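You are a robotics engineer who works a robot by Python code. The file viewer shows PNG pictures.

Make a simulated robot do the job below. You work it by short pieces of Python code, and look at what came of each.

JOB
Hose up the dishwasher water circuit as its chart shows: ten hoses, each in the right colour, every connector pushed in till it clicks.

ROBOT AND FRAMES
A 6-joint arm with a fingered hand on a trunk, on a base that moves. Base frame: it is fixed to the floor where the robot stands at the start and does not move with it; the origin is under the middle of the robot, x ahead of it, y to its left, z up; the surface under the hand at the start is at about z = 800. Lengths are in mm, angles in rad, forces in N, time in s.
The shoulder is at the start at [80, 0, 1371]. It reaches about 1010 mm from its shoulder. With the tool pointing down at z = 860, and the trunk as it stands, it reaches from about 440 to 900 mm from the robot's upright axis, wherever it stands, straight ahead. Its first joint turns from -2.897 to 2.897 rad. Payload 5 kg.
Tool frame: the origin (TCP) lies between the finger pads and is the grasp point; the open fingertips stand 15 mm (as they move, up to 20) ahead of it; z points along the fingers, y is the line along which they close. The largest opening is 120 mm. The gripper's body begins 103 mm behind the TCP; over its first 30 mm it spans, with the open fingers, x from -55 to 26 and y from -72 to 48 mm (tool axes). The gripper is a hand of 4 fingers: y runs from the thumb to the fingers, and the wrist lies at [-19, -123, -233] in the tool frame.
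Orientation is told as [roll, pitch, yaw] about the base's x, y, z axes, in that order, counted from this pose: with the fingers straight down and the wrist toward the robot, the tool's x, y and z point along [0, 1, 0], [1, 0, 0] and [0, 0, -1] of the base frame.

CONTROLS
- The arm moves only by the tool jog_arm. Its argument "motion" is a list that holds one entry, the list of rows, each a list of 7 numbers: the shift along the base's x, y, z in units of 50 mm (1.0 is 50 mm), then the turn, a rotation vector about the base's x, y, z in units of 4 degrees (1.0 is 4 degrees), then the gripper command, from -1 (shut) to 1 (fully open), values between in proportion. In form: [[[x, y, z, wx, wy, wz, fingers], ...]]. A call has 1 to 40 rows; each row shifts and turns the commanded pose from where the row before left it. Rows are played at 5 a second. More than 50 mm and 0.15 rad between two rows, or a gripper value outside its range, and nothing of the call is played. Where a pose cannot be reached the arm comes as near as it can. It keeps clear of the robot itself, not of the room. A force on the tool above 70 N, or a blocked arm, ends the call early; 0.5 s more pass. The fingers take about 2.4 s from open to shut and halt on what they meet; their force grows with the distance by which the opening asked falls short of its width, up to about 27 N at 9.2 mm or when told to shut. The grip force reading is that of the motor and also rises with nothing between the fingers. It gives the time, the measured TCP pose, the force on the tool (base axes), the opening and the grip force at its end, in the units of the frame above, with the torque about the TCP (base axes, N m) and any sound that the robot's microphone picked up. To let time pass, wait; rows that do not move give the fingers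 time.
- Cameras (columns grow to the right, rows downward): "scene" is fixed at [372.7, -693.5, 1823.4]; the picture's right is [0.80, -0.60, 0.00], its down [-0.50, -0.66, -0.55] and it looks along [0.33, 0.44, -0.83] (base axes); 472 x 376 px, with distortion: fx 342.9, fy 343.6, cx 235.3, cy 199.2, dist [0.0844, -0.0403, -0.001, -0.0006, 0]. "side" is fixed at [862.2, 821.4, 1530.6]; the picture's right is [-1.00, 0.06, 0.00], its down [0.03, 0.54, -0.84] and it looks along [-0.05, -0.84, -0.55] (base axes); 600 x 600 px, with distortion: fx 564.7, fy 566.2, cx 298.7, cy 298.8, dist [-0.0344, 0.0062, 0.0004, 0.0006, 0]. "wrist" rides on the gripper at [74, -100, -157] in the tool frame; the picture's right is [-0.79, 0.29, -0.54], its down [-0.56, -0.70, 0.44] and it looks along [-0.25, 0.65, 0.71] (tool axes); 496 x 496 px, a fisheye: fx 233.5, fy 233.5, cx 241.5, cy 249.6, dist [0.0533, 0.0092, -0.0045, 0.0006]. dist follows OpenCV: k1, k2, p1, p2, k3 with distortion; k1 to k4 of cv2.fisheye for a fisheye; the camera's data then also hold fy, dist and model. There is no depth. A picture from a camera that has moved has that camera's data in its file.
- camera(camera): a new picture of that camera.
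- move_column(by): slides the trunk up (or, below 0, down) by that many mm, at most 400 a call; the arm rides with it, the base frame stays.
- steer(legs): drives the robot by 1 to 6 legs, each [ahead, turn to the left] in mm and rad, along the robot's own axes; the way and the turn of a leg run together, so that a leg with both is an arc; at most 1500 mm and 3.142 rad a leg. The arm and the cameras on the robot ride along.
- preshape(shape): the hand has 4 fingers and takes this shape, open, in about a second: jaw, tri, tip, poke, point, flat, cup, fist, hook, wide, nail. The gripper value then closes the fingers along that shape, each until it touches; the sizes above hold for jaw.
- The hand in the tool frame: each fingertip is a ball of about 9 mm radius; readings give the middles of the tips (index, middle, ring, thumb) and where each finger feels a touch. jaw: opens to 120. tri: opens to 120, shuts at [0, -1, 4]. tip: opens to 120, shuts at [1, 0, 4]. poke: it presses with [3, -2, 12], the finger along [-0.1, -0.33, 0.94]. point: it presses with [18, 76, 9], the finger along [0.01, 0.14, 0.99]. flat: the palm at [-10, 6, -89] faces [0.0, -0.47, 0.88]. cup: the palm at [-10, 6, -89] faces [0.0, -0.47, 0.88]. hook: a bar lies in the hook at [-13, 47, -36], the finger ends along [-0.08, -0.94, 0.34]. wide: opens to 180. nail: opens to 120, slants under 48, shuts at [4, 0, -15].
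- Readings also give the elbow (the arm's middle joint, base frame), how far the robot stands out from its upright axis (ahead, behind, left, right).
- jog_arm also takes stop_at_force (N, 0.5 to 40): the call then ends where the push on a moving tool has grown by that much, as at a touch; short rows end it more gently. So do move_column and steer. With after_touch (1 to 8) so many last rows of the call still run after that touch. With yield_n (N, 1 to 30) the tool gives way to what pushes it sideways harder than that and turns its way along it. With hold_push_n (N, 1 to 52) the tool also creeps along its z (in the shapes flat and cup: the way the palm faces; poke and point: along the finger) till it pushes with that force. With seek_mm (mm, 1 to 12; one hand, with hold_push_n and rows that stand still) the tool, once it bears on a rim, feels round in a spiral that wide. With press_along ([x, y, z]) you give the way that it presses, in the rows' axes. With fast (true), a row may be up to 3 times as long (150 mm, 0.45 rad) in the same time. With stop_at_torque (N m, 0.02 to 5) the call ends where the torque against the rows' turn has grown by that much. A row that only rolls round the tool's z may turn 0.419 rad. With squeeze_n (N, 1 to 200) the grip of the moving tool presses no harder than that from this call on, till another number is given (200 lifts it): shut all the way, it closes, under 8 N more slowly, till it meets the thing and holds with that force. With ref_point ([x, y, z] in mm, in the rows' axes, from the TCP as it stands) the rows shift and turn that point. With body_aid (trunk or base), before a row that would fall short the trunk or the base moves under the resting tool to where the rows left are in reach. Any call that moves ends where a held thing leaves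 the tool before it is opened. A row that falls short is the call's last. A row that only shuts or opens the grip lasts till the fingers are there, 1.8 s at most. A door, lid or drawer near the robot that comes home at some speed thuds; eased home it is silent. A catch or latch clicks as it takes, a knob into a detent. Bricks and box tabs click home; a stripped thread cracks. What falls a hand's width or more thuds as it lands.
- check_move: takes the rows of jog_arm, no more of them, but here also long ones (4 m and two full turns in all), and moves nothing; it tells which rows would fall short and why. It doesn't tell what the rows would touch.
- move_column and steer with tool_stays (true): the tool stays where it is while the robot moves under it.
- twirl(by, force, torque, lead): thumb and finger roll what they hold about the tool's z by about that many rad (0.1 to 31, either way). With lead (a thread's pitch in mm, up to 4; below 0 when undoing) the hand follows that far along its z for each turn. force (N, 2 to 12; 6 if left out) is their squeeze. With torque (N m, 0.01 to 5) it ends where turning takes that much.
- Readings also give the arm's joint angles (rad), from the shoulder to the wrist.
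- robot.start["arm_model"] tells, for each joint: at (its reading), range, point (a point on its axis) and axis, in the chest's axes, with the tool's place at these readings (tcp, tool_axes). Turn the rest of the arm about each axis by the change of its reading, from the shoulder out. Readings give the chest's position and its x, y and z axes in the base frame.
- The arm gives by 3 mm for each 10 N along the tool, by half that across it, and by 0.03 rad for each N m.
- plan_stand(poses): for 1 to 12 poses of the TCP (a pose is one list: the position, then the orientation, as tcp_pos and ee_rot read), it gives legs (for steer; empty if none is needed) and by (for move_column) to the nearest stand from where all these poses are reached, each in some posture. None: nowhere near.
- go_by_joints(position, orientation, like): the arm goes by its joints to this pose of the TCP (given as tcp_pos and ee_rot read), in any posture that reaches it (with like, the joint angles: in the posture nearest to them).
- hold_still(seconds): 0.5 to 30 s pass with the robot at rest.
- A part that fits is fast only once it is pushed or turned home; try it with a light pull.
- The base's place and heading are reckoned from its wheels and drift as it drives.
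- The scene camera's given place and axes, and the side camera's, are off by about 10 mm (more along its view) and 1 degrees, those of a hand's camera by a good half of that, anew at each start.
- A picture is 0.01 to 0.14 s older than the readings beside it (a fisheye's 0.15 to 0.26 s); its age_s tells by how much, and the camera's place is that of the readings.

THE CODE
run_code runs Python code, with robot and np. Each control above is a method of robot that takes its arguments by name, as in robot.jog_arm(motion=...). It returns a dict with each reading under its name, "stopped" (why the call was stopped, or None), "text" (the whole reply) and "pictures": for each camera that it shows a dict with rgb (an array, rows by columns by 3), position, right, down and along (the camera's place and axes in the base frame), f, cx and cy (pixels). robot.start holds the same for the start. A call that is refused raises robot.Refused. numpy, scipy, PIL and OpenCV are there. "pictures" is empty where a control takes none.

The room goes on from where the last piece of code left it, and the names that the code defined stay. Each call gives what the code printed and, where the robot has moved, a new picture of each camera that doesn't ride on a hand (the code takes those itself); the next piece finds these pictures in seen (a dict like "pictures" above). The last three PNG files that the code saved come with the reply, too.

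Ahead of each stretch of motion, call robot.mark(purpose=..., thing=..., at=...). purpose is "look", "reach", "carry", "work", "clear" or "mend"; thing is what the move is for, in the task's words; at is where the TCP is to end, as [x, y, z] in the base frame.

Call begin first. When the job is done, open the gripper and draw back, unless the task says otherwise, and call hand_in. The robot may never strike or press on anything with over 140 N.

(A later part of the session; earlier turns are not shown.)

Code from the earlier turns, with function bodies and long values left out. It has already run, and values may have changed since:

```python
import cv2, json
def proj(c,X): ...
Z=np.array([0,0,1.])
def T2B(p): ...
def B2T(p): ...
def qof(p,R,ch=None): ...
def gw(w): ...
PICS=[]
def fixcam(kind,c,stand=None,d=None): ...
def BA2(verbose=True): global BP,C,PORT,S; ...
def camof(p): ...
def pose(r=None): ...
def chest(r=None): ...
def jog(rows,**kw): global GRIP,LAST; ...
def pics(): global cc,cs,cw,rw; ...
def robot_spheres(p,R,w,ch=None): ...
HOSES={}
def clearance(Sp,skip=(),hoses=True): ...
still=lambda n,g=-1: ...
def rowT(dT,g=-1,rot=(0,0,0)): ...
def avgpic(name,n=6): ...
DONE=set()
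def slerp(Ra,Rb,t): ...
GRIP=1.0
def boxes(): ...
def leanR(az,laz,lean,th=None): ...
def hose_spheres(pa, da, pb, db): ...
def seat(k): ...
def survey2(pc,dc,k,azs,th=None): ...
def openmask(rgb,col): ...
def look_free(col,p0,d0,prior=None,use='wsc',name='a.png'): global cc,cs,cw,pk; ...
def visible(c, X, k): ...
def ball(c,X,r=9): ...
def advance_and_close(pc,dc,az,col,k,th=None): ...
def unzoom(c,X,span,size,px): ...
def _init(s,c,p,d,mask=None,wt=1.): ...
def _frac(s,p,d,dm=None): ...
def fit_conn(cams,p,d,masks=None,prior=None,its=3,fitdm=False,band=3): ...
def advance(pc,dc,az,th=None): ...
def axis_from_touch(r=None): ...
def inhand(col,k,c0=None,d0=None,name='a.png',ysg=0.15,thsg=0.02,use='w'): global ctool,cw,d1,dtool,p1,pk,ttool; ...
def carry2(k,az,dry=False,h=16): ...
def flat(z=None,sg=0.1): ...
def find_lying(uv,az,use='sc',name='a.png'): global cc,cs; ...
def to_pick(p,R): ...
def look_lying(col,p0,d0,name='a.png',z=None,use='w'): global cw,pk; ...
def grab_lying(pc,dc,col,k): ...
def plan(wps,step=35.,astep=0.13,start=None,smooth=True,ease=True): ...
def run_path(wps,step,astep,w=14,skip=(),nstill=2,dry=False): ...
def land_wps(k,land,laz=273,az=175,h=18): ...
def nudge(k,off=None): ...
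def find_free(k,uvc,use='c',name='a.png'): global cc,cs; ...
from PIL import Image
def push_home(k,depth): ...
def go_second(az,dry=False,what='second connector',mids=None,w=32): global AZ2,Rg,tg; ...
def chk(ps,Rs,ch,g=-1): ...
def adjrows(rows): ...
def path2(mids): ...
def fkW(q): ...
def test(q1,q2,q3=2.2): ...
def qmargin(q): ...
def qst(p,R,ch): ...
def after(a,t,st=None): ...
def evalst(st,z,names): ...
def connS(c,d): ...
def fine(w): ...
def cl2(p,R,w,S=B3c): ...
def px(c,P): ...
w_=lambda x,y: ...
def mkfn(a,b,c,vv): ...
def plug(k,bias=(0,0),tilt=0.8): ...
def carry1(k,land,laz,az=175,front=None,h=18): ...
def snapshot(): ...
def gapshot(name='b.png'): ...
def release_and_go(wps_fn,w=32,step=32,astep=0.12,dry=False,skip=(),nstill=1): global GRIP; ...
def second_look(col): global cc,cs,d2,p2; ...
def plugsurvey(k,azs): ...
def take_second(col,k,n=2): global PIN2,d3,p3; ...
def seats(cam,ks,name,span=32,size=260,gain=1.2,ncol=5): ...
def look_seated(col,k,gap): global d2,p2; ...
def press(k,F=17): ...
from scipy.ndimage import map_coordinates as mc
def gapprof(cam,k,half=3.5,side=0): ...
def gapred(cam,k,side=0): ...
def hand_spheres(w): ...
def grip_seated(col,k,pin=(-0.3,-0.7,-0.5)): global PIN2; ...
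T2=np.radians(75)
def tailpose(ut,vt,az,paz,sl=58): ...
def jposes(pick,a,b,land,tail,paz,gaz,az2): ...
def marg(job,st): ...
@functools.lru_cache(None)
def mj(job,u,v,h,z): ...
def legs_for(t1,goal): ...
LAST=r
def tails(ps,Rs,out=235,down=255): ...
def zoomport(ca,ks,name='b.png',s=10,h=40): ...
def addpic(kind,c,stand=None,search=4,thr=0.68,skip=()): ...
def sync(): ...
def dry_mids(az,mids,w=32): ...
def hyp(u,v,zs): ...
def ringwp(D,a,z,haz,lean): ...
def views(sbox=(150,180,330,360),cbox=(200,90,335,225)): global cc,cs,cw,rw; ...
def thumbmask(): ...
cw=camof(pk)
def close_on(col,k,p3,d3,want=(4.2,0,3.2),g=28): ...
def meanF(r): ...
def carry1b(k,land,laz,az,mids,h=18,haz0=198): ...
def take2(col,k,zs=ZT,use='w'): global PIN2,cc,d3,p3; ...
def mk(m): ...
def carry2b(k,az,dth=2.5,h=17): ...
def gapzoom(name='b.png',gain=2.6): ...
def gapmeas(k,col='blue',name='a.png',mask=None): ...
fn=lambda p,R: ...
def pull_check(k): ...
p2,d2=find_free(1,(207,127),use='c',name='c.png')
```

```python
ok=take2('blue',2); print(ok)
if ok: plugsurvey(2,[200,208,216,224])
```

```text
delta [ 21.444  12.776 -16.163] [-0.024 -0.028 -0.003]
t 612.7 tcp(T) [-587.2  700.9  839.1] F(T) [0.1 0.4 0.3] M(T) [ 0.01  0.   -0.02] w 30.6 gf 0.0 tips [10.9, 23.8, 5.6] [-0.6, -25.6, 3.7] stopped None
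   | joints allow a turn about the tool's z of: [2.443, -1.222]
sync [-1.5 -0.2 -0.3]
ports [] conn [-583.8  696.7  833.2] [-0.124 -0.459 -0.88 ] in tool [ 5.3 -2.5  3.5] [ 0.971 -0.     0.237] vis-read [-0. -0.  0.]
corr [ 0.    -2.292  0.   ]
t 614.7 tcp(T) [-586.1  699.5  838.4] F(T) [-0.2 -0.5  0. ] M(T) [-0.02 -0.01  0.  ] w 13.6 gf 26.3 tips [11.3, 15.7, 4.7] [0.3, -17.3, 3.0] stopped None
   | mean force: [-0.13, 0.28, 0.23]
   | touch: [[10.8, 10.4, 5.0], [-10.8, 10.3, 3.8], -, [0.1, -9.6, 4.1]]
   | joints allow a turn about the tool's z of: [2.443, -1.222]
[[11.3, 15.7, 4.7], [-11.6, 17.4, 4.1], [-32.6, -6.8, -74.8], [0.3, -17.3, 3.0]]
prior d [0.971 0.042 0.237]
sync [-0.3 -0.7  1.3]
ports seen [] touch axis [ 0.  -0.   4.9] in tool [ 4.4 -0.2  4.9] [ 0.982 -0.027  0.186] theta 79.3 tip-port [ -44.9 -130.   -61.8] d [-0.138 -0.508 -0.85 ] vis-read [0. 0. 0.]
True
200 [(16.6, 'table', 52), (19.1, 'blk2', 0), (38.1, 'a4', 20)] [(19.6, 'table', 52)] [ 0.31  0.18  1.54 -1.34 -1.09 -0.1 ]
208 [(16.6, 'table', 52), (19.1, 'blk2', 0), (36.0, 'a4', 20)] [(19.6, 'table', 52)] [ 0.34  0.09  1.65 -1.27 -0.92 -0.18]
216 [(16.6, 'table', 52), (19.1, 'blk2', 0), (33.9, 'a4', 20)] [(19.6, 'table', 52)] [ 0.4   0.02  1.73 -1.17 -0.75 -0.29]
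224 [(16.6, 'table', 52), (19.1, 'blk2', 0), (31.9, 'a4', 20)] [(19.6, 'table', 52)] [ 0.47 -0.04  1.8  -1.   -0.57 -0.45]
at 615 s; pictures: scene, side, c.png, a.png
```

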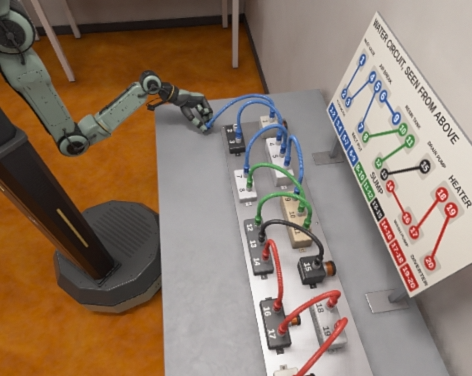

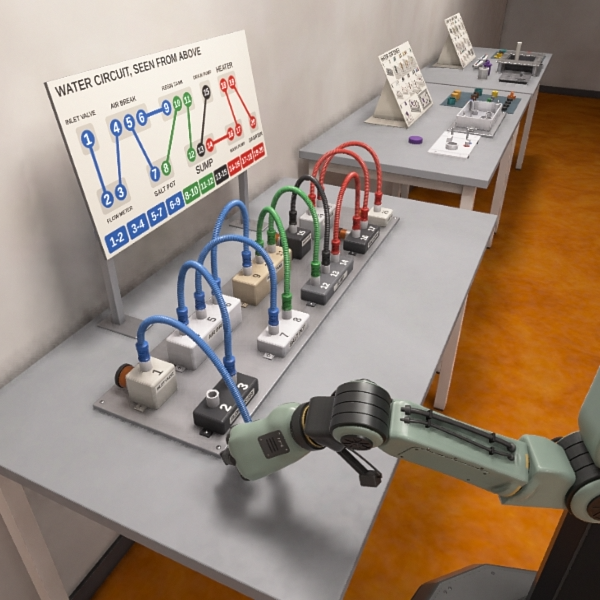

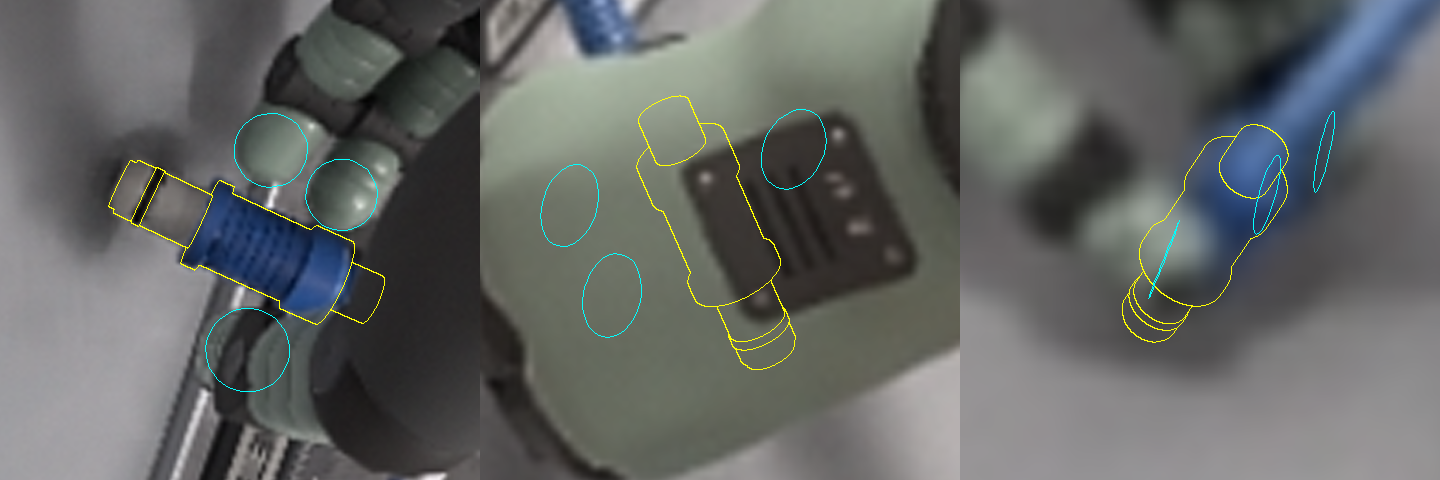

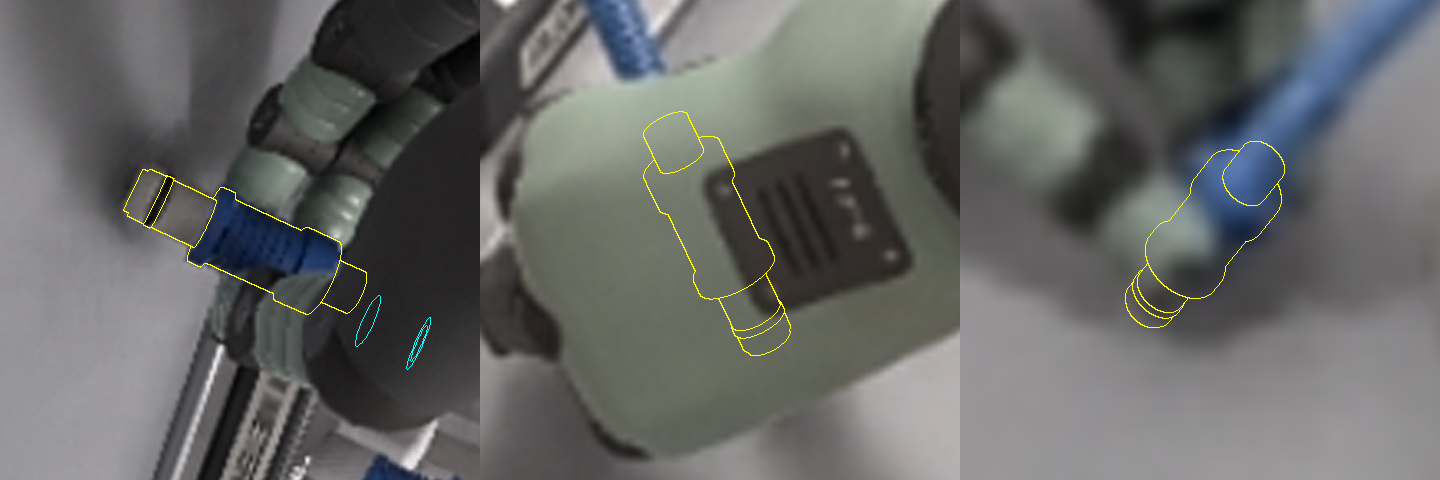

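```python
r=carry2b(2,218,dth=1.5); sync(); inhand('blue',2,thsg=0.025); zoomport(cw,[2,1])
```

```text
theta 77.80114705267104
tip [(13.7, 'port2', 6), (33.4, 'blk2', 6)]
11 rows; qmin [ 0.33 -0.1   1.86 -0.98 -1.19 -0.85] qmax [ 0.42  0.02  2.13 -0.44 -0.78 -0.5 ] max dq 0.08
[(26.6, 'table', 'sph0', 'row0'), (36.4, 'a4', 'sph20', 'row10'), (36.7, 'port2', 'sph0', 'row10'), (42.5, 'blk2', 'sph10', 'row0')]
every row is in reach 13
t 617.4 tcp(T) [-544.6  809.3  922.1] F(T) [-0.1  0.8  0. ] M(T) [-0.02  0.01  0.03] w 13.6 gf 26.6 tips [11.3, 15.7, 4.7] [0.3, -17.3, 3.0] stopped None
   | mean force: [-0.13, 0.23, -0.55]
   | touch: [[10.9, 10.4, 5.5], [-11.5, 10.1, 3.4], -, [0.1, -10.1, 3.8]]
   | joints allow a turn about the tool's z of: [2.793, -2.793]
   err(T) [ 1.8  0.1 -0.7]
sync [-0.3 -0.2 -0.7]
ports seen [] touch axis [-0.2 -0.3  4.7] in tool [ 4.2 -0.3  4.5] [0.973 0.003 0.23 ] theta 76.7 tip-port [ 1.6  1.  15.8] d [-0.005  0.036 -0.999] vis-read [0. 0. 0.]
at 617 s; pictures: scene, side, a.png, b.png
```

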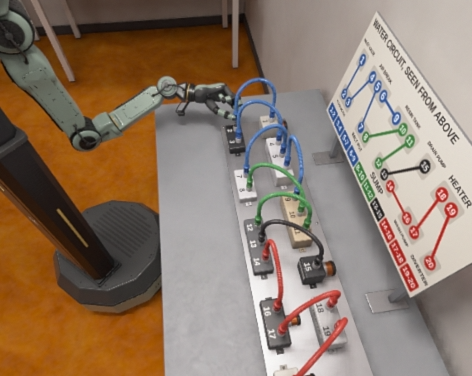

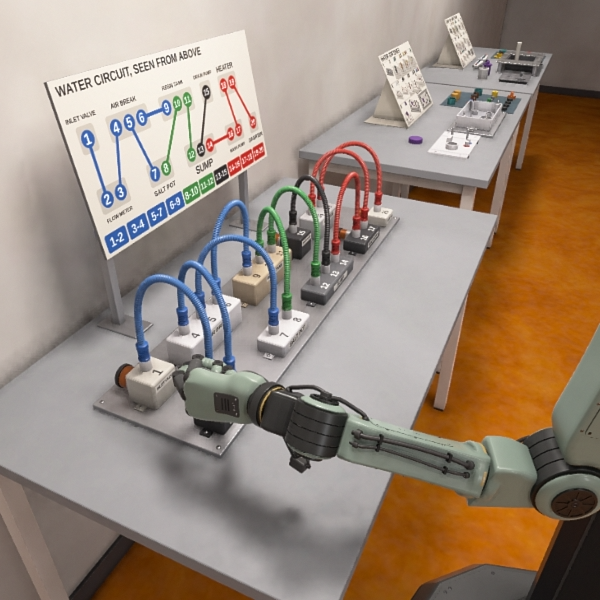

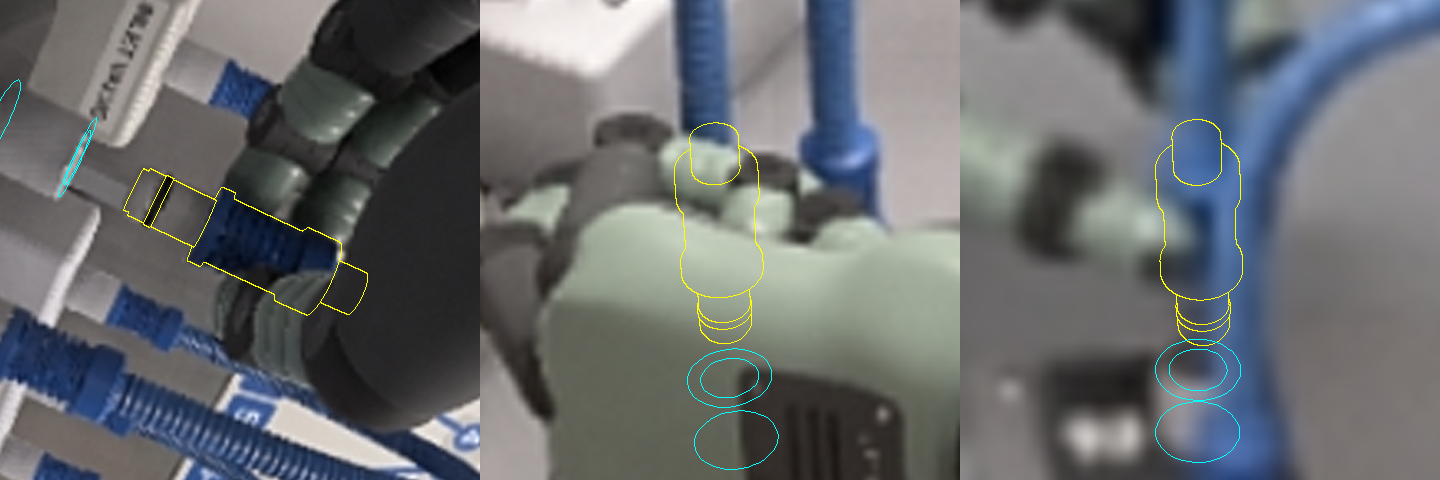

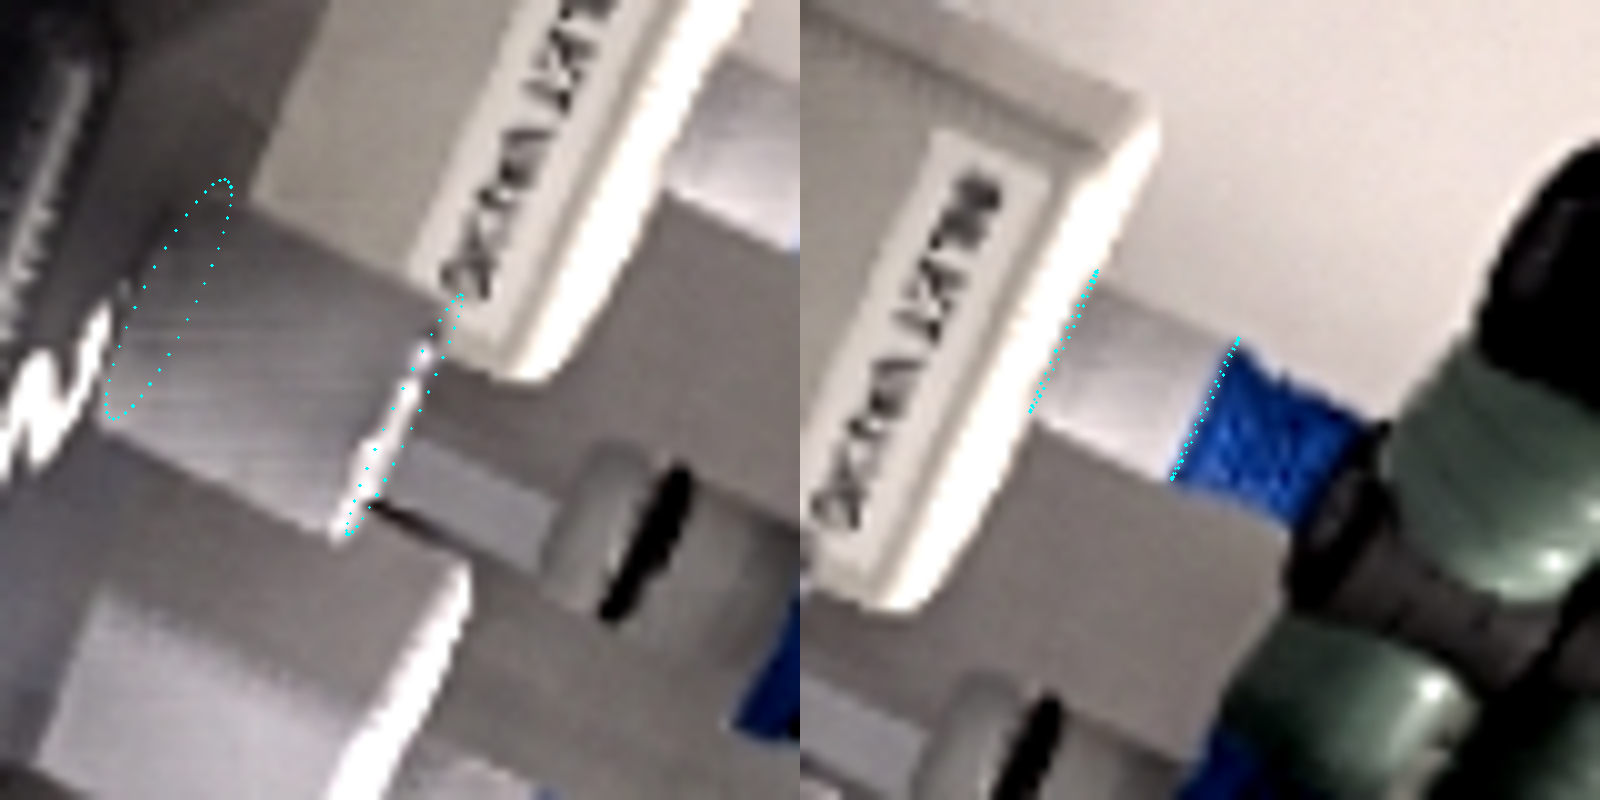

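```python
PICS.pop(); MAN={2:tuple(proj(cw,PORT[2])[0]+[-1.15,0.6]),1:tuple(proj(cw,PORT[1])[0]+[-0.4,0.35])}
inhand('blue',2,thsg=0.025); MAN={}; zoomport(cw,[2,1])
```

```text
ports seen [2, 1] touch axis [-0.2 -0.3  4.7] in tool [ 4.4 -0.5  3.8] [0.97  0.003 0.243] theta 76.0 tip-port [ 0.9  1.3 16.3] d [ 0.005  0.043 -0.999] vis-read [-0.6  0.6  0.5]
at 617 s; pictures: a.png, b.png
```

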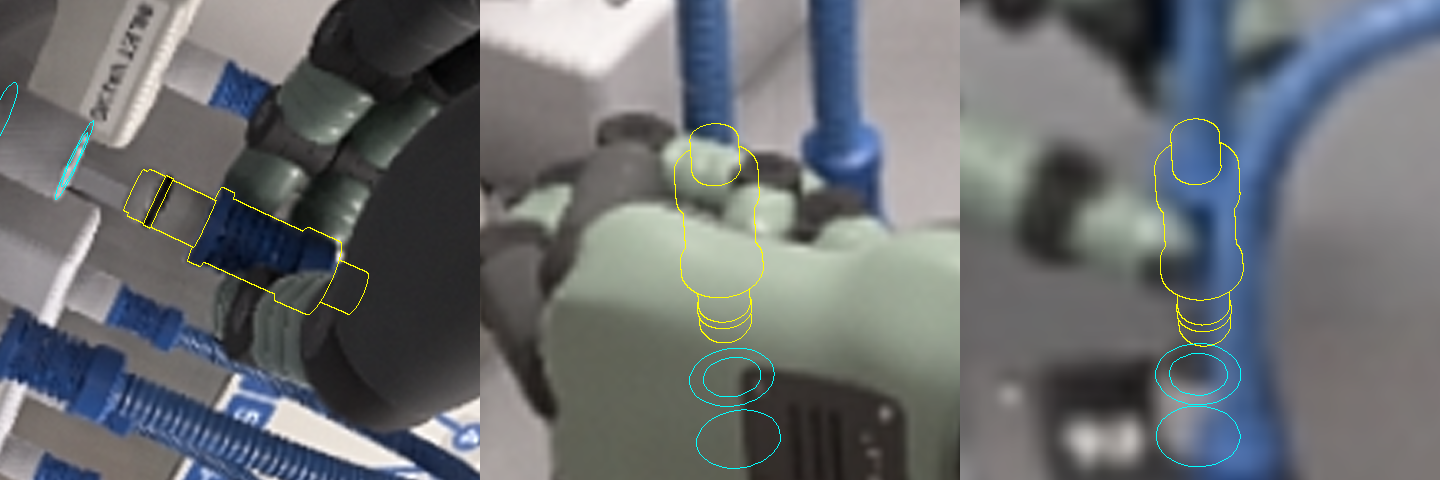

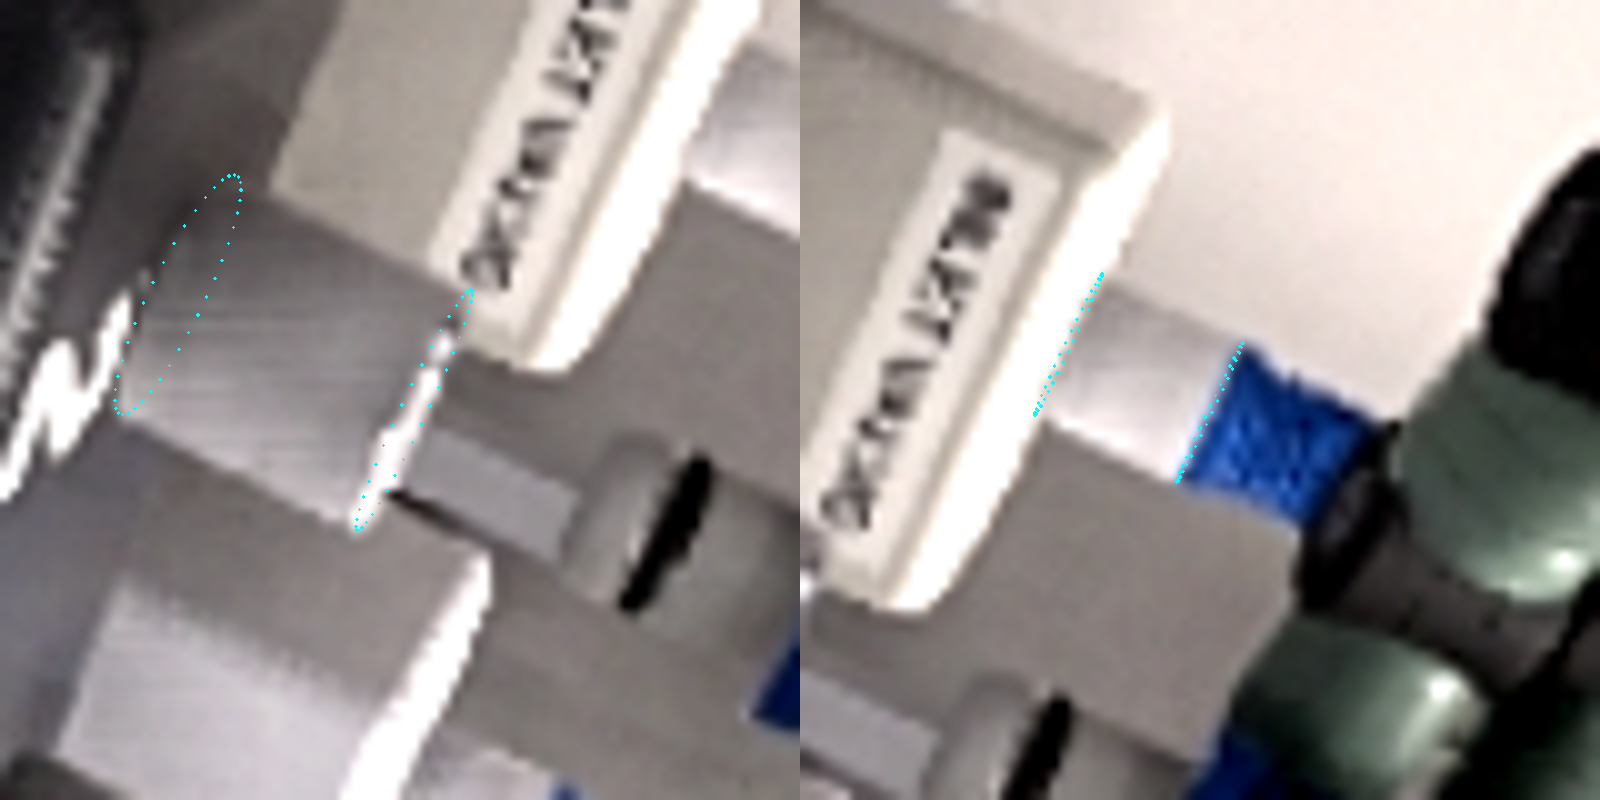

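```python
ok=plug(2,tilt=0.6)
```

```text
t 618.5 tcp(T) [-546.7  808.4  912.7] F(T) [-0.1 -1.3  0.5] M(T) [0.06 0.03 0.03] w 13.5 gf 27.0 tips [11.3, 15.7, 4.7] [0.3, -17.3, 3.0] stopped None
   | touch: [[10.9, 10.1, 5.2], [-10.8, 9.7, 4.3], -, [-0.3, -10.7, 4.2]]
   | joints allow a turn about the tool's z of: [2.618, -2.793]
above rim [-1.4 -0.4  7.6]
t 620.0 tcp(T) [-546.   807.1  904.7] F(T) [-0.7 -0.2  0.3] M(T) [ 0.01 -0.02 -0.02] w 12.8 gf 26.9 tips [10.9, 15.4, 5.4] [0.3, -17.3, 3.0] stopped stopped in row 5: the force on the tool changed by as much as was asked; the commanded pose now lies on the row's line, as far along as the tool got
   | touch: [[10.5, 9.0, 5.0], [-10.6, 10.7, 3.9], -, [-0.9, -10.7, 4.1]]
   | joints allow a turn about the tool's z of: [2.618, -3.142]
   | stopped in row 5: the force on the tool changed by as much as was asked; the commanded pose now lies on the row's line, as far along as the tool got
tip [-0.9 -1.7 -0.4]
t 623.7 tcp(T) [-545.8  809.6  890.3] F(T) [ 0.  -0.7  2.3] M(T) [-0.01 -0.02 -0.03] w 13.1 gf 27.0 tips [10.9, 15.4, 5.4] [-0.2, -16.8, 2.8] stopped stopped in row 3: it sank and bears again, or is held from two sides; the commanded pose is now the measured one
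   | mean force: [1.35, -0.28, 3.69]
   | touch: [[11.1, 9.4, 6.2], [-11.6, 10.9, 3.8], -, [-1.1, -10.4, 4.1]]
   | joints allow a turn about the tool's z of: [2.269, -3.316]
   | the tool went since the first touch: [0.6, 0.4, -7.4]
   | stopped in row 3: it sank and bears again, or is held from two sides; the commanded pose is now the measured one
after seek [ -0.5   2.  -14.7]
t 625.4 tcp(T) [-547.7  809.3  883.3] F(T) [-0.4 -0.3 18. ] M(T) [ 0.09 -0.01 -0.01] w 13.0 gf 26.7 tips [10.9, 15.4, 5.4] [-1.6, -17.3, 3.0] stopped None
   | touch: [[11.2, 8.7, 5.8], [-12.2, 11.0, 3.4], -, [-2.1, -10.0, 3.7]]
   | joints allow a turn about the tool's z of: [2.094, -3.142]
   | heard: snap
push moved [-1.9 -0.3 -7. ]
t 626.5 tcp(T) [-546.5  809.   886.9] F(T) [-1.7 -0.7 -4.3] M(T) [-0.    0.02  0.02] w 12.4 gf 26.9 tips [10.9, 15.4, 5.4] [0.7, -16.6, 3.0] stopped None
   | mean force: [0.79, 1.19, -2.48]
   | touch: [[11.3, 10.0, 6.5], [-10.1, 9.5, 4.6], -, [-0.1, -10.1, 3.3]]
   | joints allow a turn about the tool's z of: [2.269, -3.316]
pull rose 3.6 F 3.3899999999999997
t 627.2 tcp(T) [-546.3  809.2  887. ] F(T) [-2.7 -0.8 -5. ] M(T) [0.03 0.07 0.03] w 12.5 gf 27.2 tips [10.9, 15.4, 5.4] [0.7, -16.6, 3.0] stopped None
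   | mean force: [0.5, 2.15, -4.95]
   | touch: [[11.8, 8.9, 4.7], [-10.5, 10.8, 4.0], -, [0.6, -9.9, 4.5]]
   | joints allow a turn about the tool's z of: [2.269, -3.316]
pull rose 3.7 F 4.975
t 627.8 tcp(T) [-546.4  809.3  886.4] F(T) [-0.2 -1.3  1.2] M(T) [0.07 0.04 0.01] w 12.5 gf 26.8 tips [10.9, 15.4, 5.4] [-1.1, -17.3, 2.8] stopped None
   | touch: [[10.2, 8.5, 5.3], [-9.8, 10.9, 3.7], -, [-1.1, -10.0, 4.4]]
   | joints allow a turn about the tool's z of: [2.269, -3.142]
HELD
at 628 s; pictures: scene, side, b.png
```

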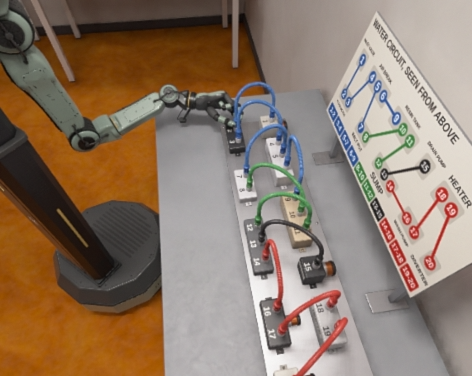

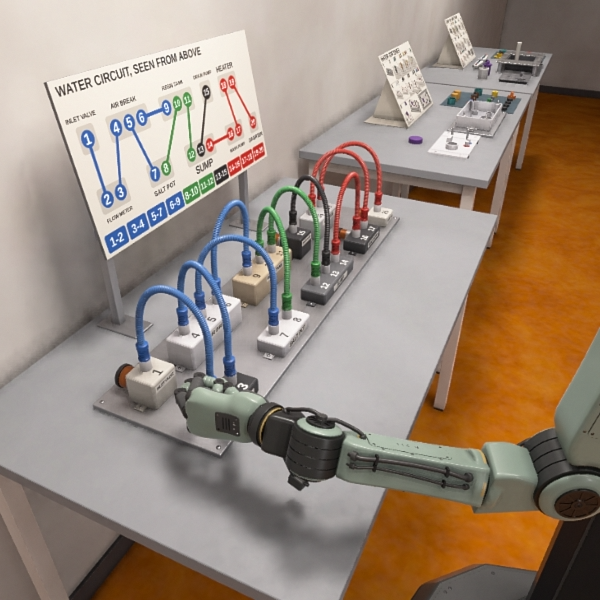

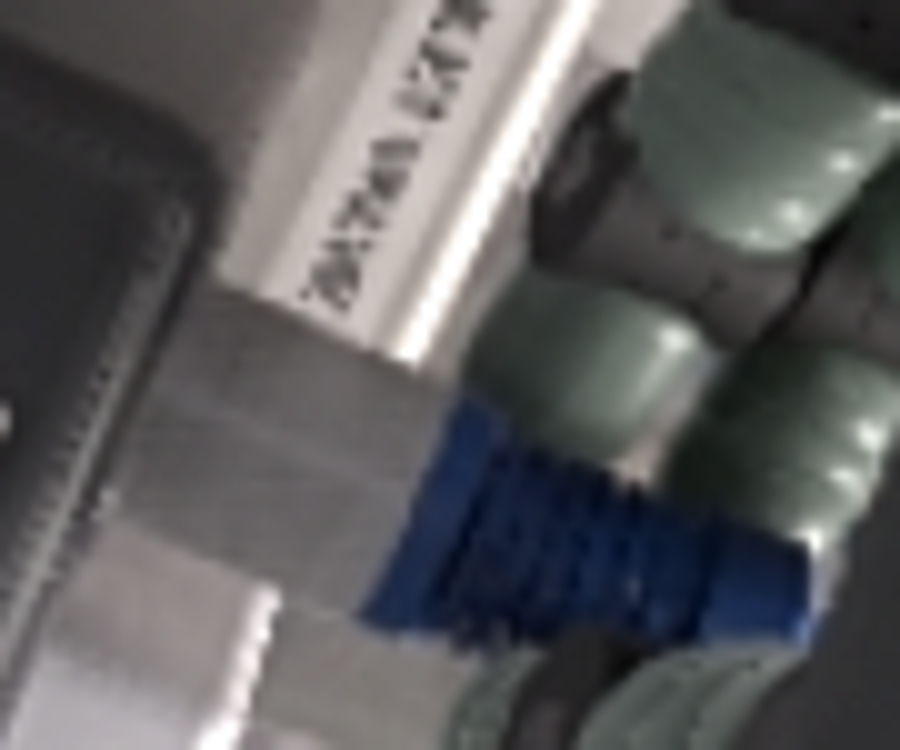

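```python
HOSES.pop('cur',None); HOSES['a1']=hose_spheres(seat(1),-Z,seat(2),-Z)
cs=fixcam('side',avgpic('side',16)); cc=fixcam('scene',avgpic('scene',16))
seats(cs,list(range(1,21)),'a.png',span=45); seats(cc,list(range(1,21)),'b.png',span=45)
```

```text
at 628 s; pictures: a.png, b.png
```

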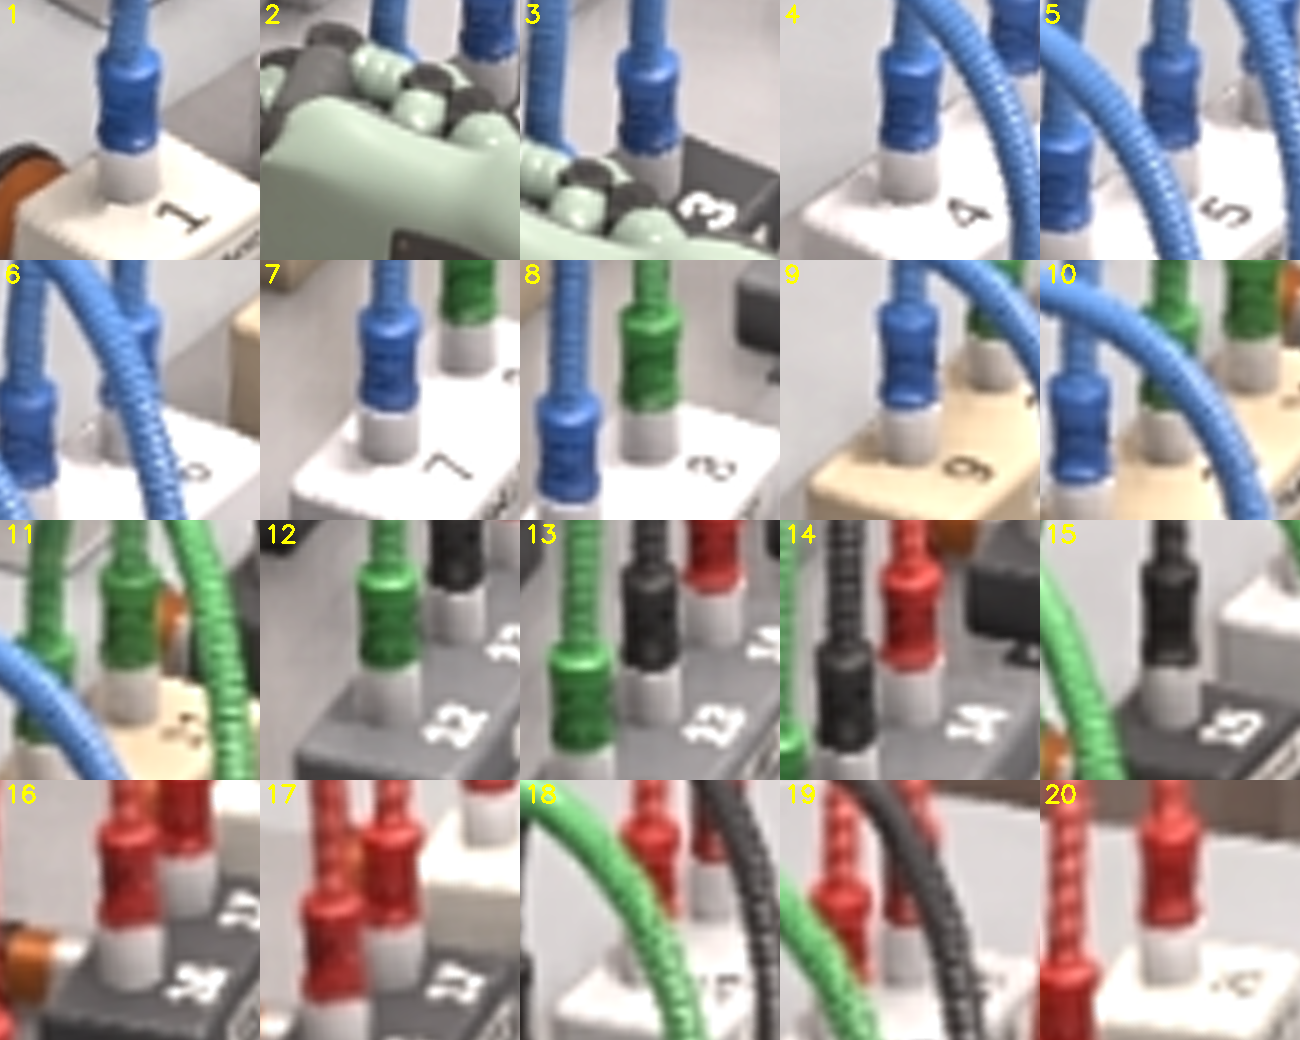

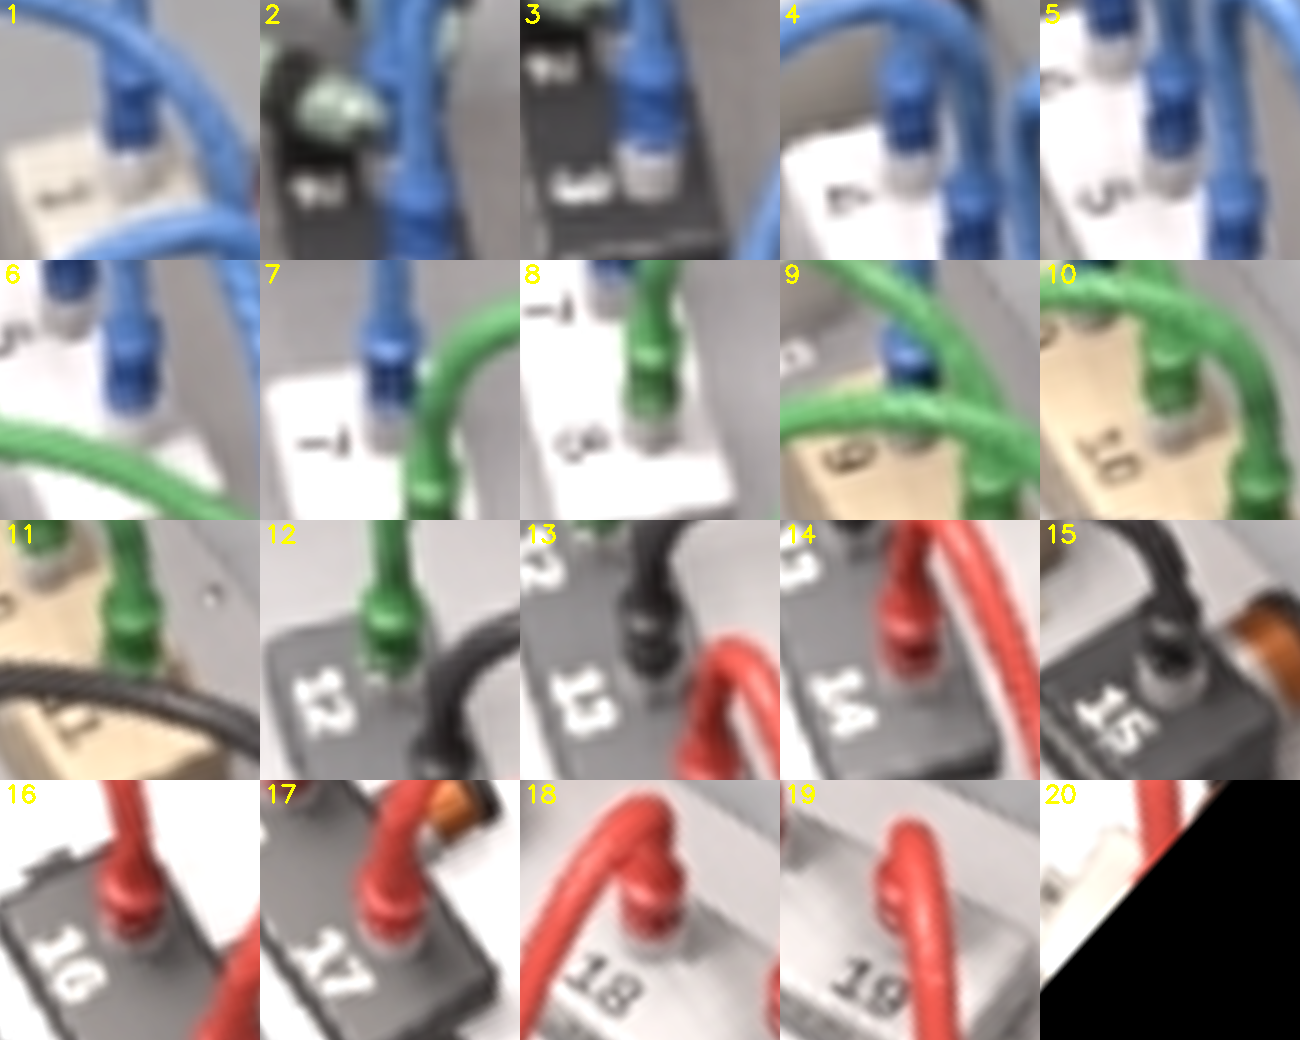

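```python
def edgez(cam,k,ch):
    v=PORT[k]-cam['position']; v[2]=0; v/=np.linalg.norm(v); t=np.cross(Z,v); zs=np.arange(-9,9.01,0.25); g=[]
    for z in zs:
        P=np.array([PORT[k]-v*10.2+t*s+Z*z for s in np.linspace(-3.5,3.5,15)]); uv=proj(cam,P)
        g.append(mc(cam['rgb'][...,ch].astype(float),[uv[:,1],uv[:,0]],order=1).mean())
    g=np.array(g); hi=g[zs<-5].mean(); lo=g[zs>5].mean()
    return round(float(np.interp(-(hi+lo)/2,-np.minimum.accumulate(g),zs)),2)
col={k:0 for k in range(1,14)}; col.update({k:1 for k in (14,15,16,17,18,19,20)})
print('side',{k:edgez(cs,k,col[k]) for k in (1,3,4,7,8,9,11,12,13,14,15,16,17,19,20)})
# wrist pictures taken earlier on the way, after the last press on 16/17
print(len(PICS),[(i,B2T(camof(p_)['position']).round().tolist()) for i,p_ in enumerate(PICS) if p_['kind']=='wrist'][-45:])
```

```text
side {1: 1.46, 3: 1.29, 4: 1.96, 7: 2.2, 8: 1.78, 9: 1.58, 11: 1.69, 12: 2.36, 13: 1.16, 14: 0.69, 15: 2.49, 16: 2.06, 17: 1.96, 19: 1.61, 20: 1.19}
98 [(53, [-203.0, 538.0, 900.0]), (54, [-203.0, 538.0, 900.0]), (55, [-194.0, 541.0, 915.0]), (56, [-148.0, 616.0, 905.0]), (57, [112.0, 609.0, 868.0]), (58, [71.0, 620.0, 867.0]), (59, [146.0, 587.0, 873.0]), (60, [162.0, 619.0, 885.0]), (61, [277.0, 594.0, 916.0]), (62, [-25.0, 428.0, 998.0]), (63, [-28.0, 432.0, 983.0]), (64, [-294.0, 881.0, 907.0]), (65, [-215.0, 504.0, 926.0]), (66, [-196.0, 520.0, 907.0]), (67, [-405.0, 687.0, 886.0]), (68, [-68.0, 597.0, 1054.0]), (69, [-48.0, 607.0, 1000.0]), (70, [-51.0, 605.0, 979.0]), (71, [-352.0, 869.0, 917.0]), (72, [-234.0, 537.0, 881.0]), (73, [-233.0, 566.0, 855.0]), (74, [-477.0, 869.0, 921.0]), (75, [-449.0, 730.0, 931.0]), (76, [-484.0, 716.0, 868.0]), (77, [-510.0, 694.0, 914.0]), (78, [-509.0, 695.0, 913.0]), (79, [-483.0, 876.0,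 920.0]), (80, [-564.0, 518.0, 999.0]), (81, [-562.0, 515.0, 982.0]), (82, [-546.0, 875.0, 905.0]), (83, [-493.0, 508.0, 926.0]), (84, [-473.0, 518.0, 904.0]), (85, [-328.0, 617.0, 877.0]), (86, [-499.0, 434.0, 1001.0]), (87, [-503.0, 430.0, 982.0]), (88, [-595.0, 856.0, 904.0]), (89, [-604.0, 530.0, 918.0]), (90, [-583.0, 542.0, 902.0]), (91, [-642.0, 698.0, 883.0]), (92, [-223.0, 491.0, 999.0]), (93, [-221.0, 494.0, 982.0]), (94, [-682.0, 808.0, 918.0]), (95, [-653.0, 509.0, 928.0]), (96, [-633.0, 520.0, 905.0]), (97, [-621.0, 632.0, 884.0])]
at 628 s; pictures: none, as the robot has not moved
```

```python
ims=[]
for i in (61,64,65,66,67,73,76,85):
    c_=camof(PICS[i]); seats(c_,[12,13,14,15,16,17,20],'t.png',span=36,size=170,ncol=7); im=np.array(Image.open('t.png')); cv2.putText(im,'#%d'%i,(4,160),0,0.6,(0,255,255),2); ims.append(im)
Image.fromarray(np.vstack(ims)).save('a.png')
```

```text
at 628 s; pictures: t.png, a.png
```

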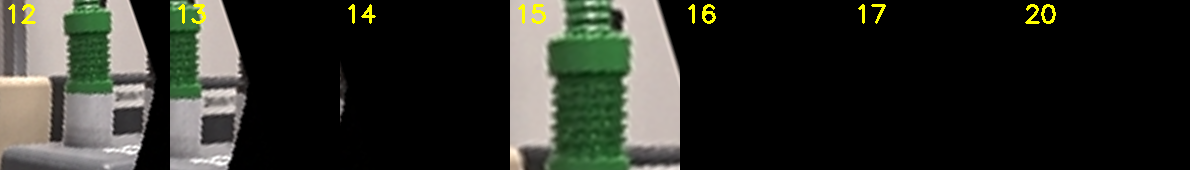

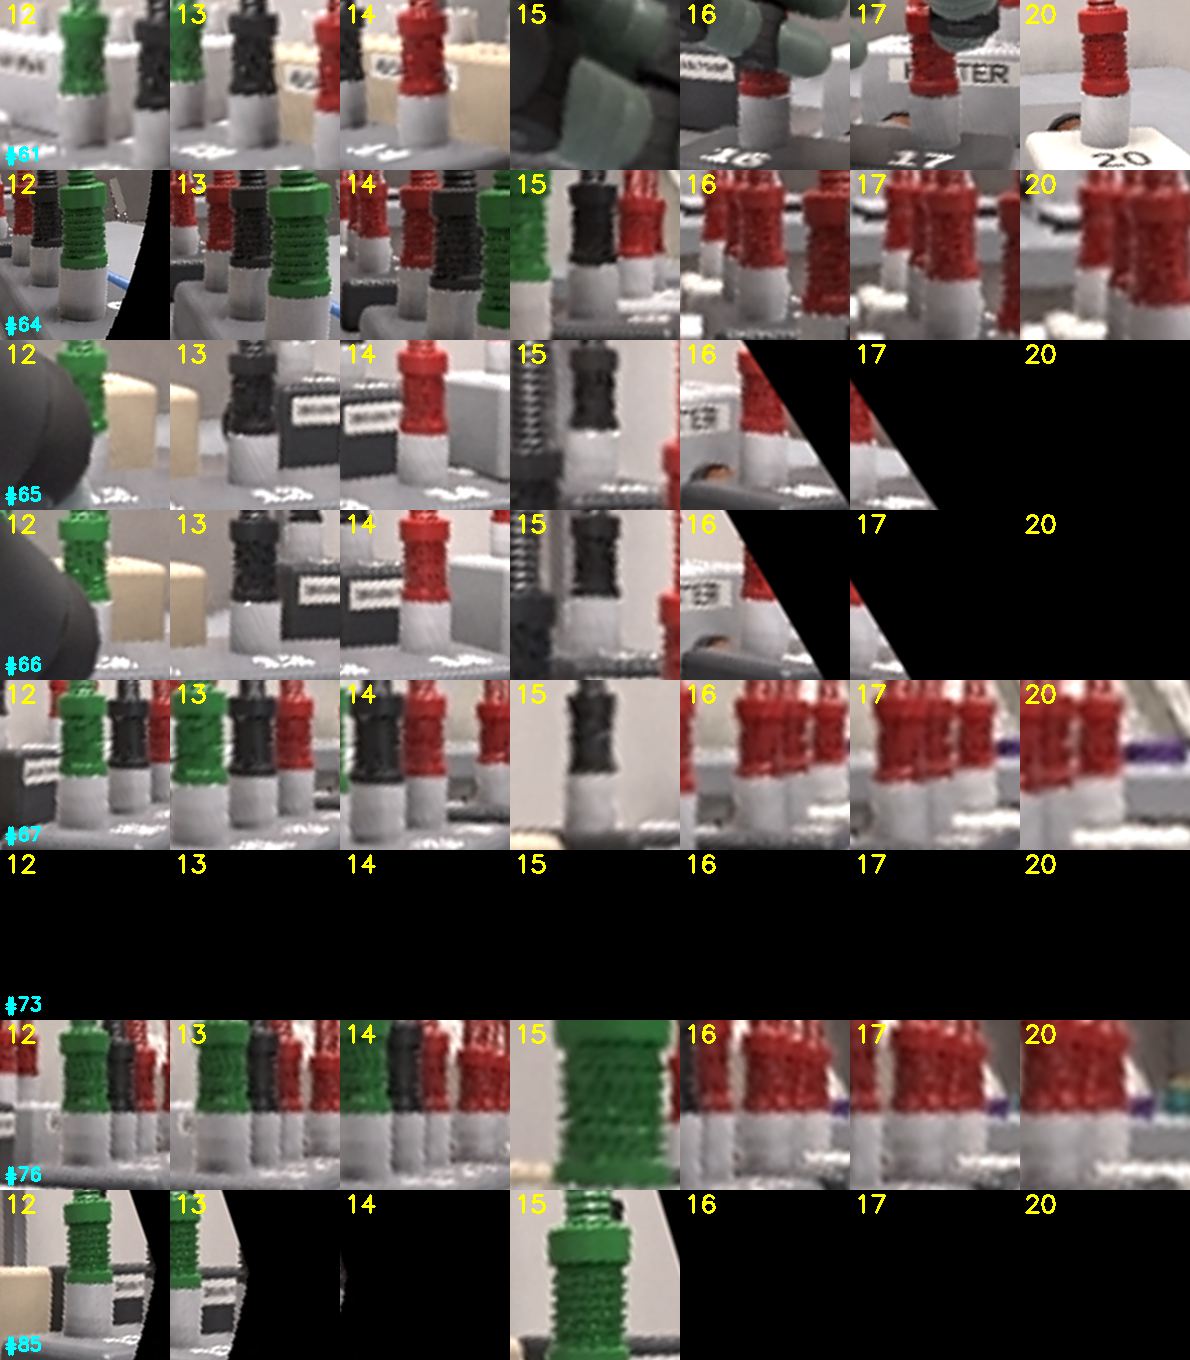

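```python
p,R=pose(); Rf=leanR(205,25,22,T2); pf_=T2B([-650,690,1010])
fn=lambda p,R:[(p-R[:,2]*45+Z*12,R,None),(T2B([-618,735,945]),slerp(R,Rf,.5),gw(45)),(pf_,Rf,1.0)]
release_and_go(fn,w=32,step=32,astep=0.11,nstill=4,dry=True)
G_=GRIP; GRIP=gw(32); rows,ps,Rs=plan(fn(p,R),32,0.11); GRIP=G_
for x,y,g in zip(ps,Rs,rows[:,6]): print(B2T(x).round(),round((g+1)*60),qof(x,y).round(2),clearance(robot_spheres(x,y,(g+1)*60))[:2])
```

```text
8 rows; qmin [ 0.07 -0.01  1.79 -1.12 -1.67 -0.51] qmax [ 0.37  0.22  2.19 -0.91 -0.77 -0.34] max dq 0.16
[(8.5, 'a1', 'sph20', 'row0'), (15.8, 'port2', 'sph0', 'row0'), (29.8, 'blk2', 'sph0', 'row0'), (29.9, 'table', 'sph52', 'row0')]
every row is in reach
[-559.  801.  893.] 32 [ 0.37  0.    1.79 -1.11 -0.77 -0.34] [(8.5, 'a1', 20), (15.5, 'port2', 0)]
[-579.  784.  906.] 32 [ 0.3  -0.01  1.84 -1.12 -0.84 -0.34] [(28.4, 'a1', 0), (39.2, 'port2', 0)]
[-596.  765.  920.] 37 [ 0.24  0.01  1.92 -1.05 -1.   -0.38] [(47.8, 'a1', 10), (63.3, 'port2', 0)]
[-611.  745.  936.] 42 [ 0.18  0.04  1.99 -0.99 -1.16 -0.41] [(67.0, 'a1', 10), (85.3, 'blk2', 0)]
[-624.  727.  954.] 57 [ 0.14  0.08  2.06 -0.95 -1.32 -0.44] [(84.7, 'a1', 10), (109.8, 'blk2', 0)]
[-636.  711.  975.] 83 [ 0.1   0.13  2.12 -0.93 -1.46 -0.46] [(101.2, 'a1', 10), (137.1, 'blk2', 0)]
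[-646.  696.  998.] 108 [ 0.08  0.19  2.17 -0.91 -1.61 -0.49] [(116.2, 'a1', 10), (160.2, 'table', 65)]
[-650.  690. 1010.] 120 [ 0.07  0.22  2.19 -0.91 -1.67 -0.51] [(122.2, 'a1', 10), (159.9, 'table', 66)]
at 628 s; pictures: scene, side
```

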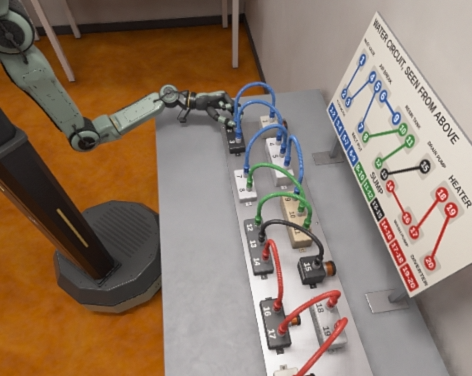

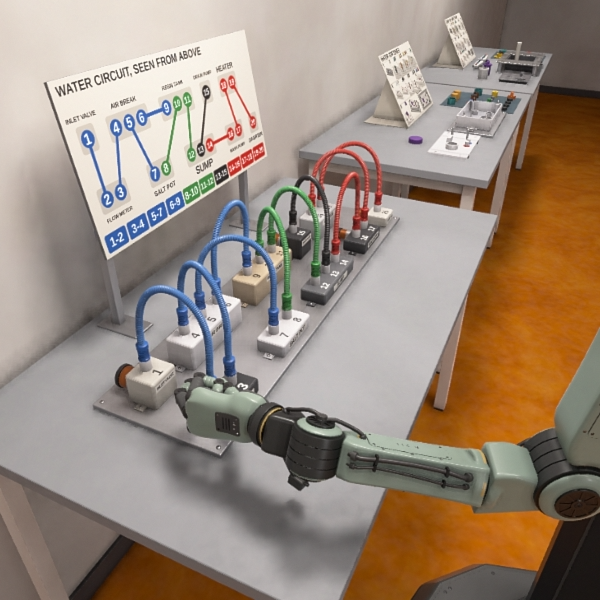

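```python
pf_=T2B([-665,660,1020])
robot.mark(purpose='clear',thing='finished water circuit',at=pf_.tolist())
r=release_and_go(fn,w=32,step=32,astep=0.11,nstill=4)
cs=fixcam('side',avgpic('side',8)); cc=fixcam('scene',avgpic('scene',8))
Image.fromarray(np.clip(cs['rgb'],0,255).astype(np.uint8)).crop((30,20,450,480)).resize((1260,1380),Image.BICUBIC).save('a.png')
Image.fromarray(np.clip(cc['rgb'],0,255).astype(np.uint8)).crop((190,0,472,376)).resize((1128,1504),Image.BICUBIC).save('b.png')
print('side',{k:edgez(cs,k,col[k]) for k in (1,2,3,4,7,8,9,11,12,13,14,15,16,17,19,20)})
```

```text
9 rows; qmin [-0.01 -0.01  1.79 -1.12 -1.74 -0.51] qmax [ 0.37  0.22  2.24 -0.95 -0.77 -0.34] max dq 0.17
[(8.5, 'a1', 'sph20', 'row0'), (15.9, 'port2', 'sph0', 'row0'), (29.9, 'blk2', 'sph0', 'row0'), (30.0, 'table', 'sph52', 'row0')]
every row is in reach
t 629.5 tcp(T) [-545.7  809.7  885.2] F(T) [0.2 0.3 0.4] M(T) [0.   0.01 0.01] w 33.0 gf 0.1 tips [11.0, 25.3, 5.1] [0.1, -26.0, 3.1] stopped None
   | joints allow a turn about the tool's z of: [2.094, -3.142]
t 632.5 tcp(T) [-665.5  660.8 1015.3] F(T) [-0.  -0.1  0. ] M(T) [ 0.    0.   -0.03] w 118.5 gf 0.0 tips [11.0, 68.2, 3.9] [0.5, -68.4, 1.3] stopped None
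   | mean force: [-0.08, 0.18, 0.26]
   | joints allow a turn about the tool's z of: [1.571, -0.524]
   err(T) [-0.5  0.8 -4.7]
side {1: 1.48, 2: -9.0, 3: -9.0, 4: 1.96, 7: 2.15, 8: 1.75, 9: 1.59, 11: 1.67, 12: 2.38, 13: 1.21, 14: 0.75, 15: 2.48, 16: 2.07, 17: 1.97, 19: 1.6, 20: 1.19}
at 632 s; pictures: scene, side, gap.png, a.png, b.png
```

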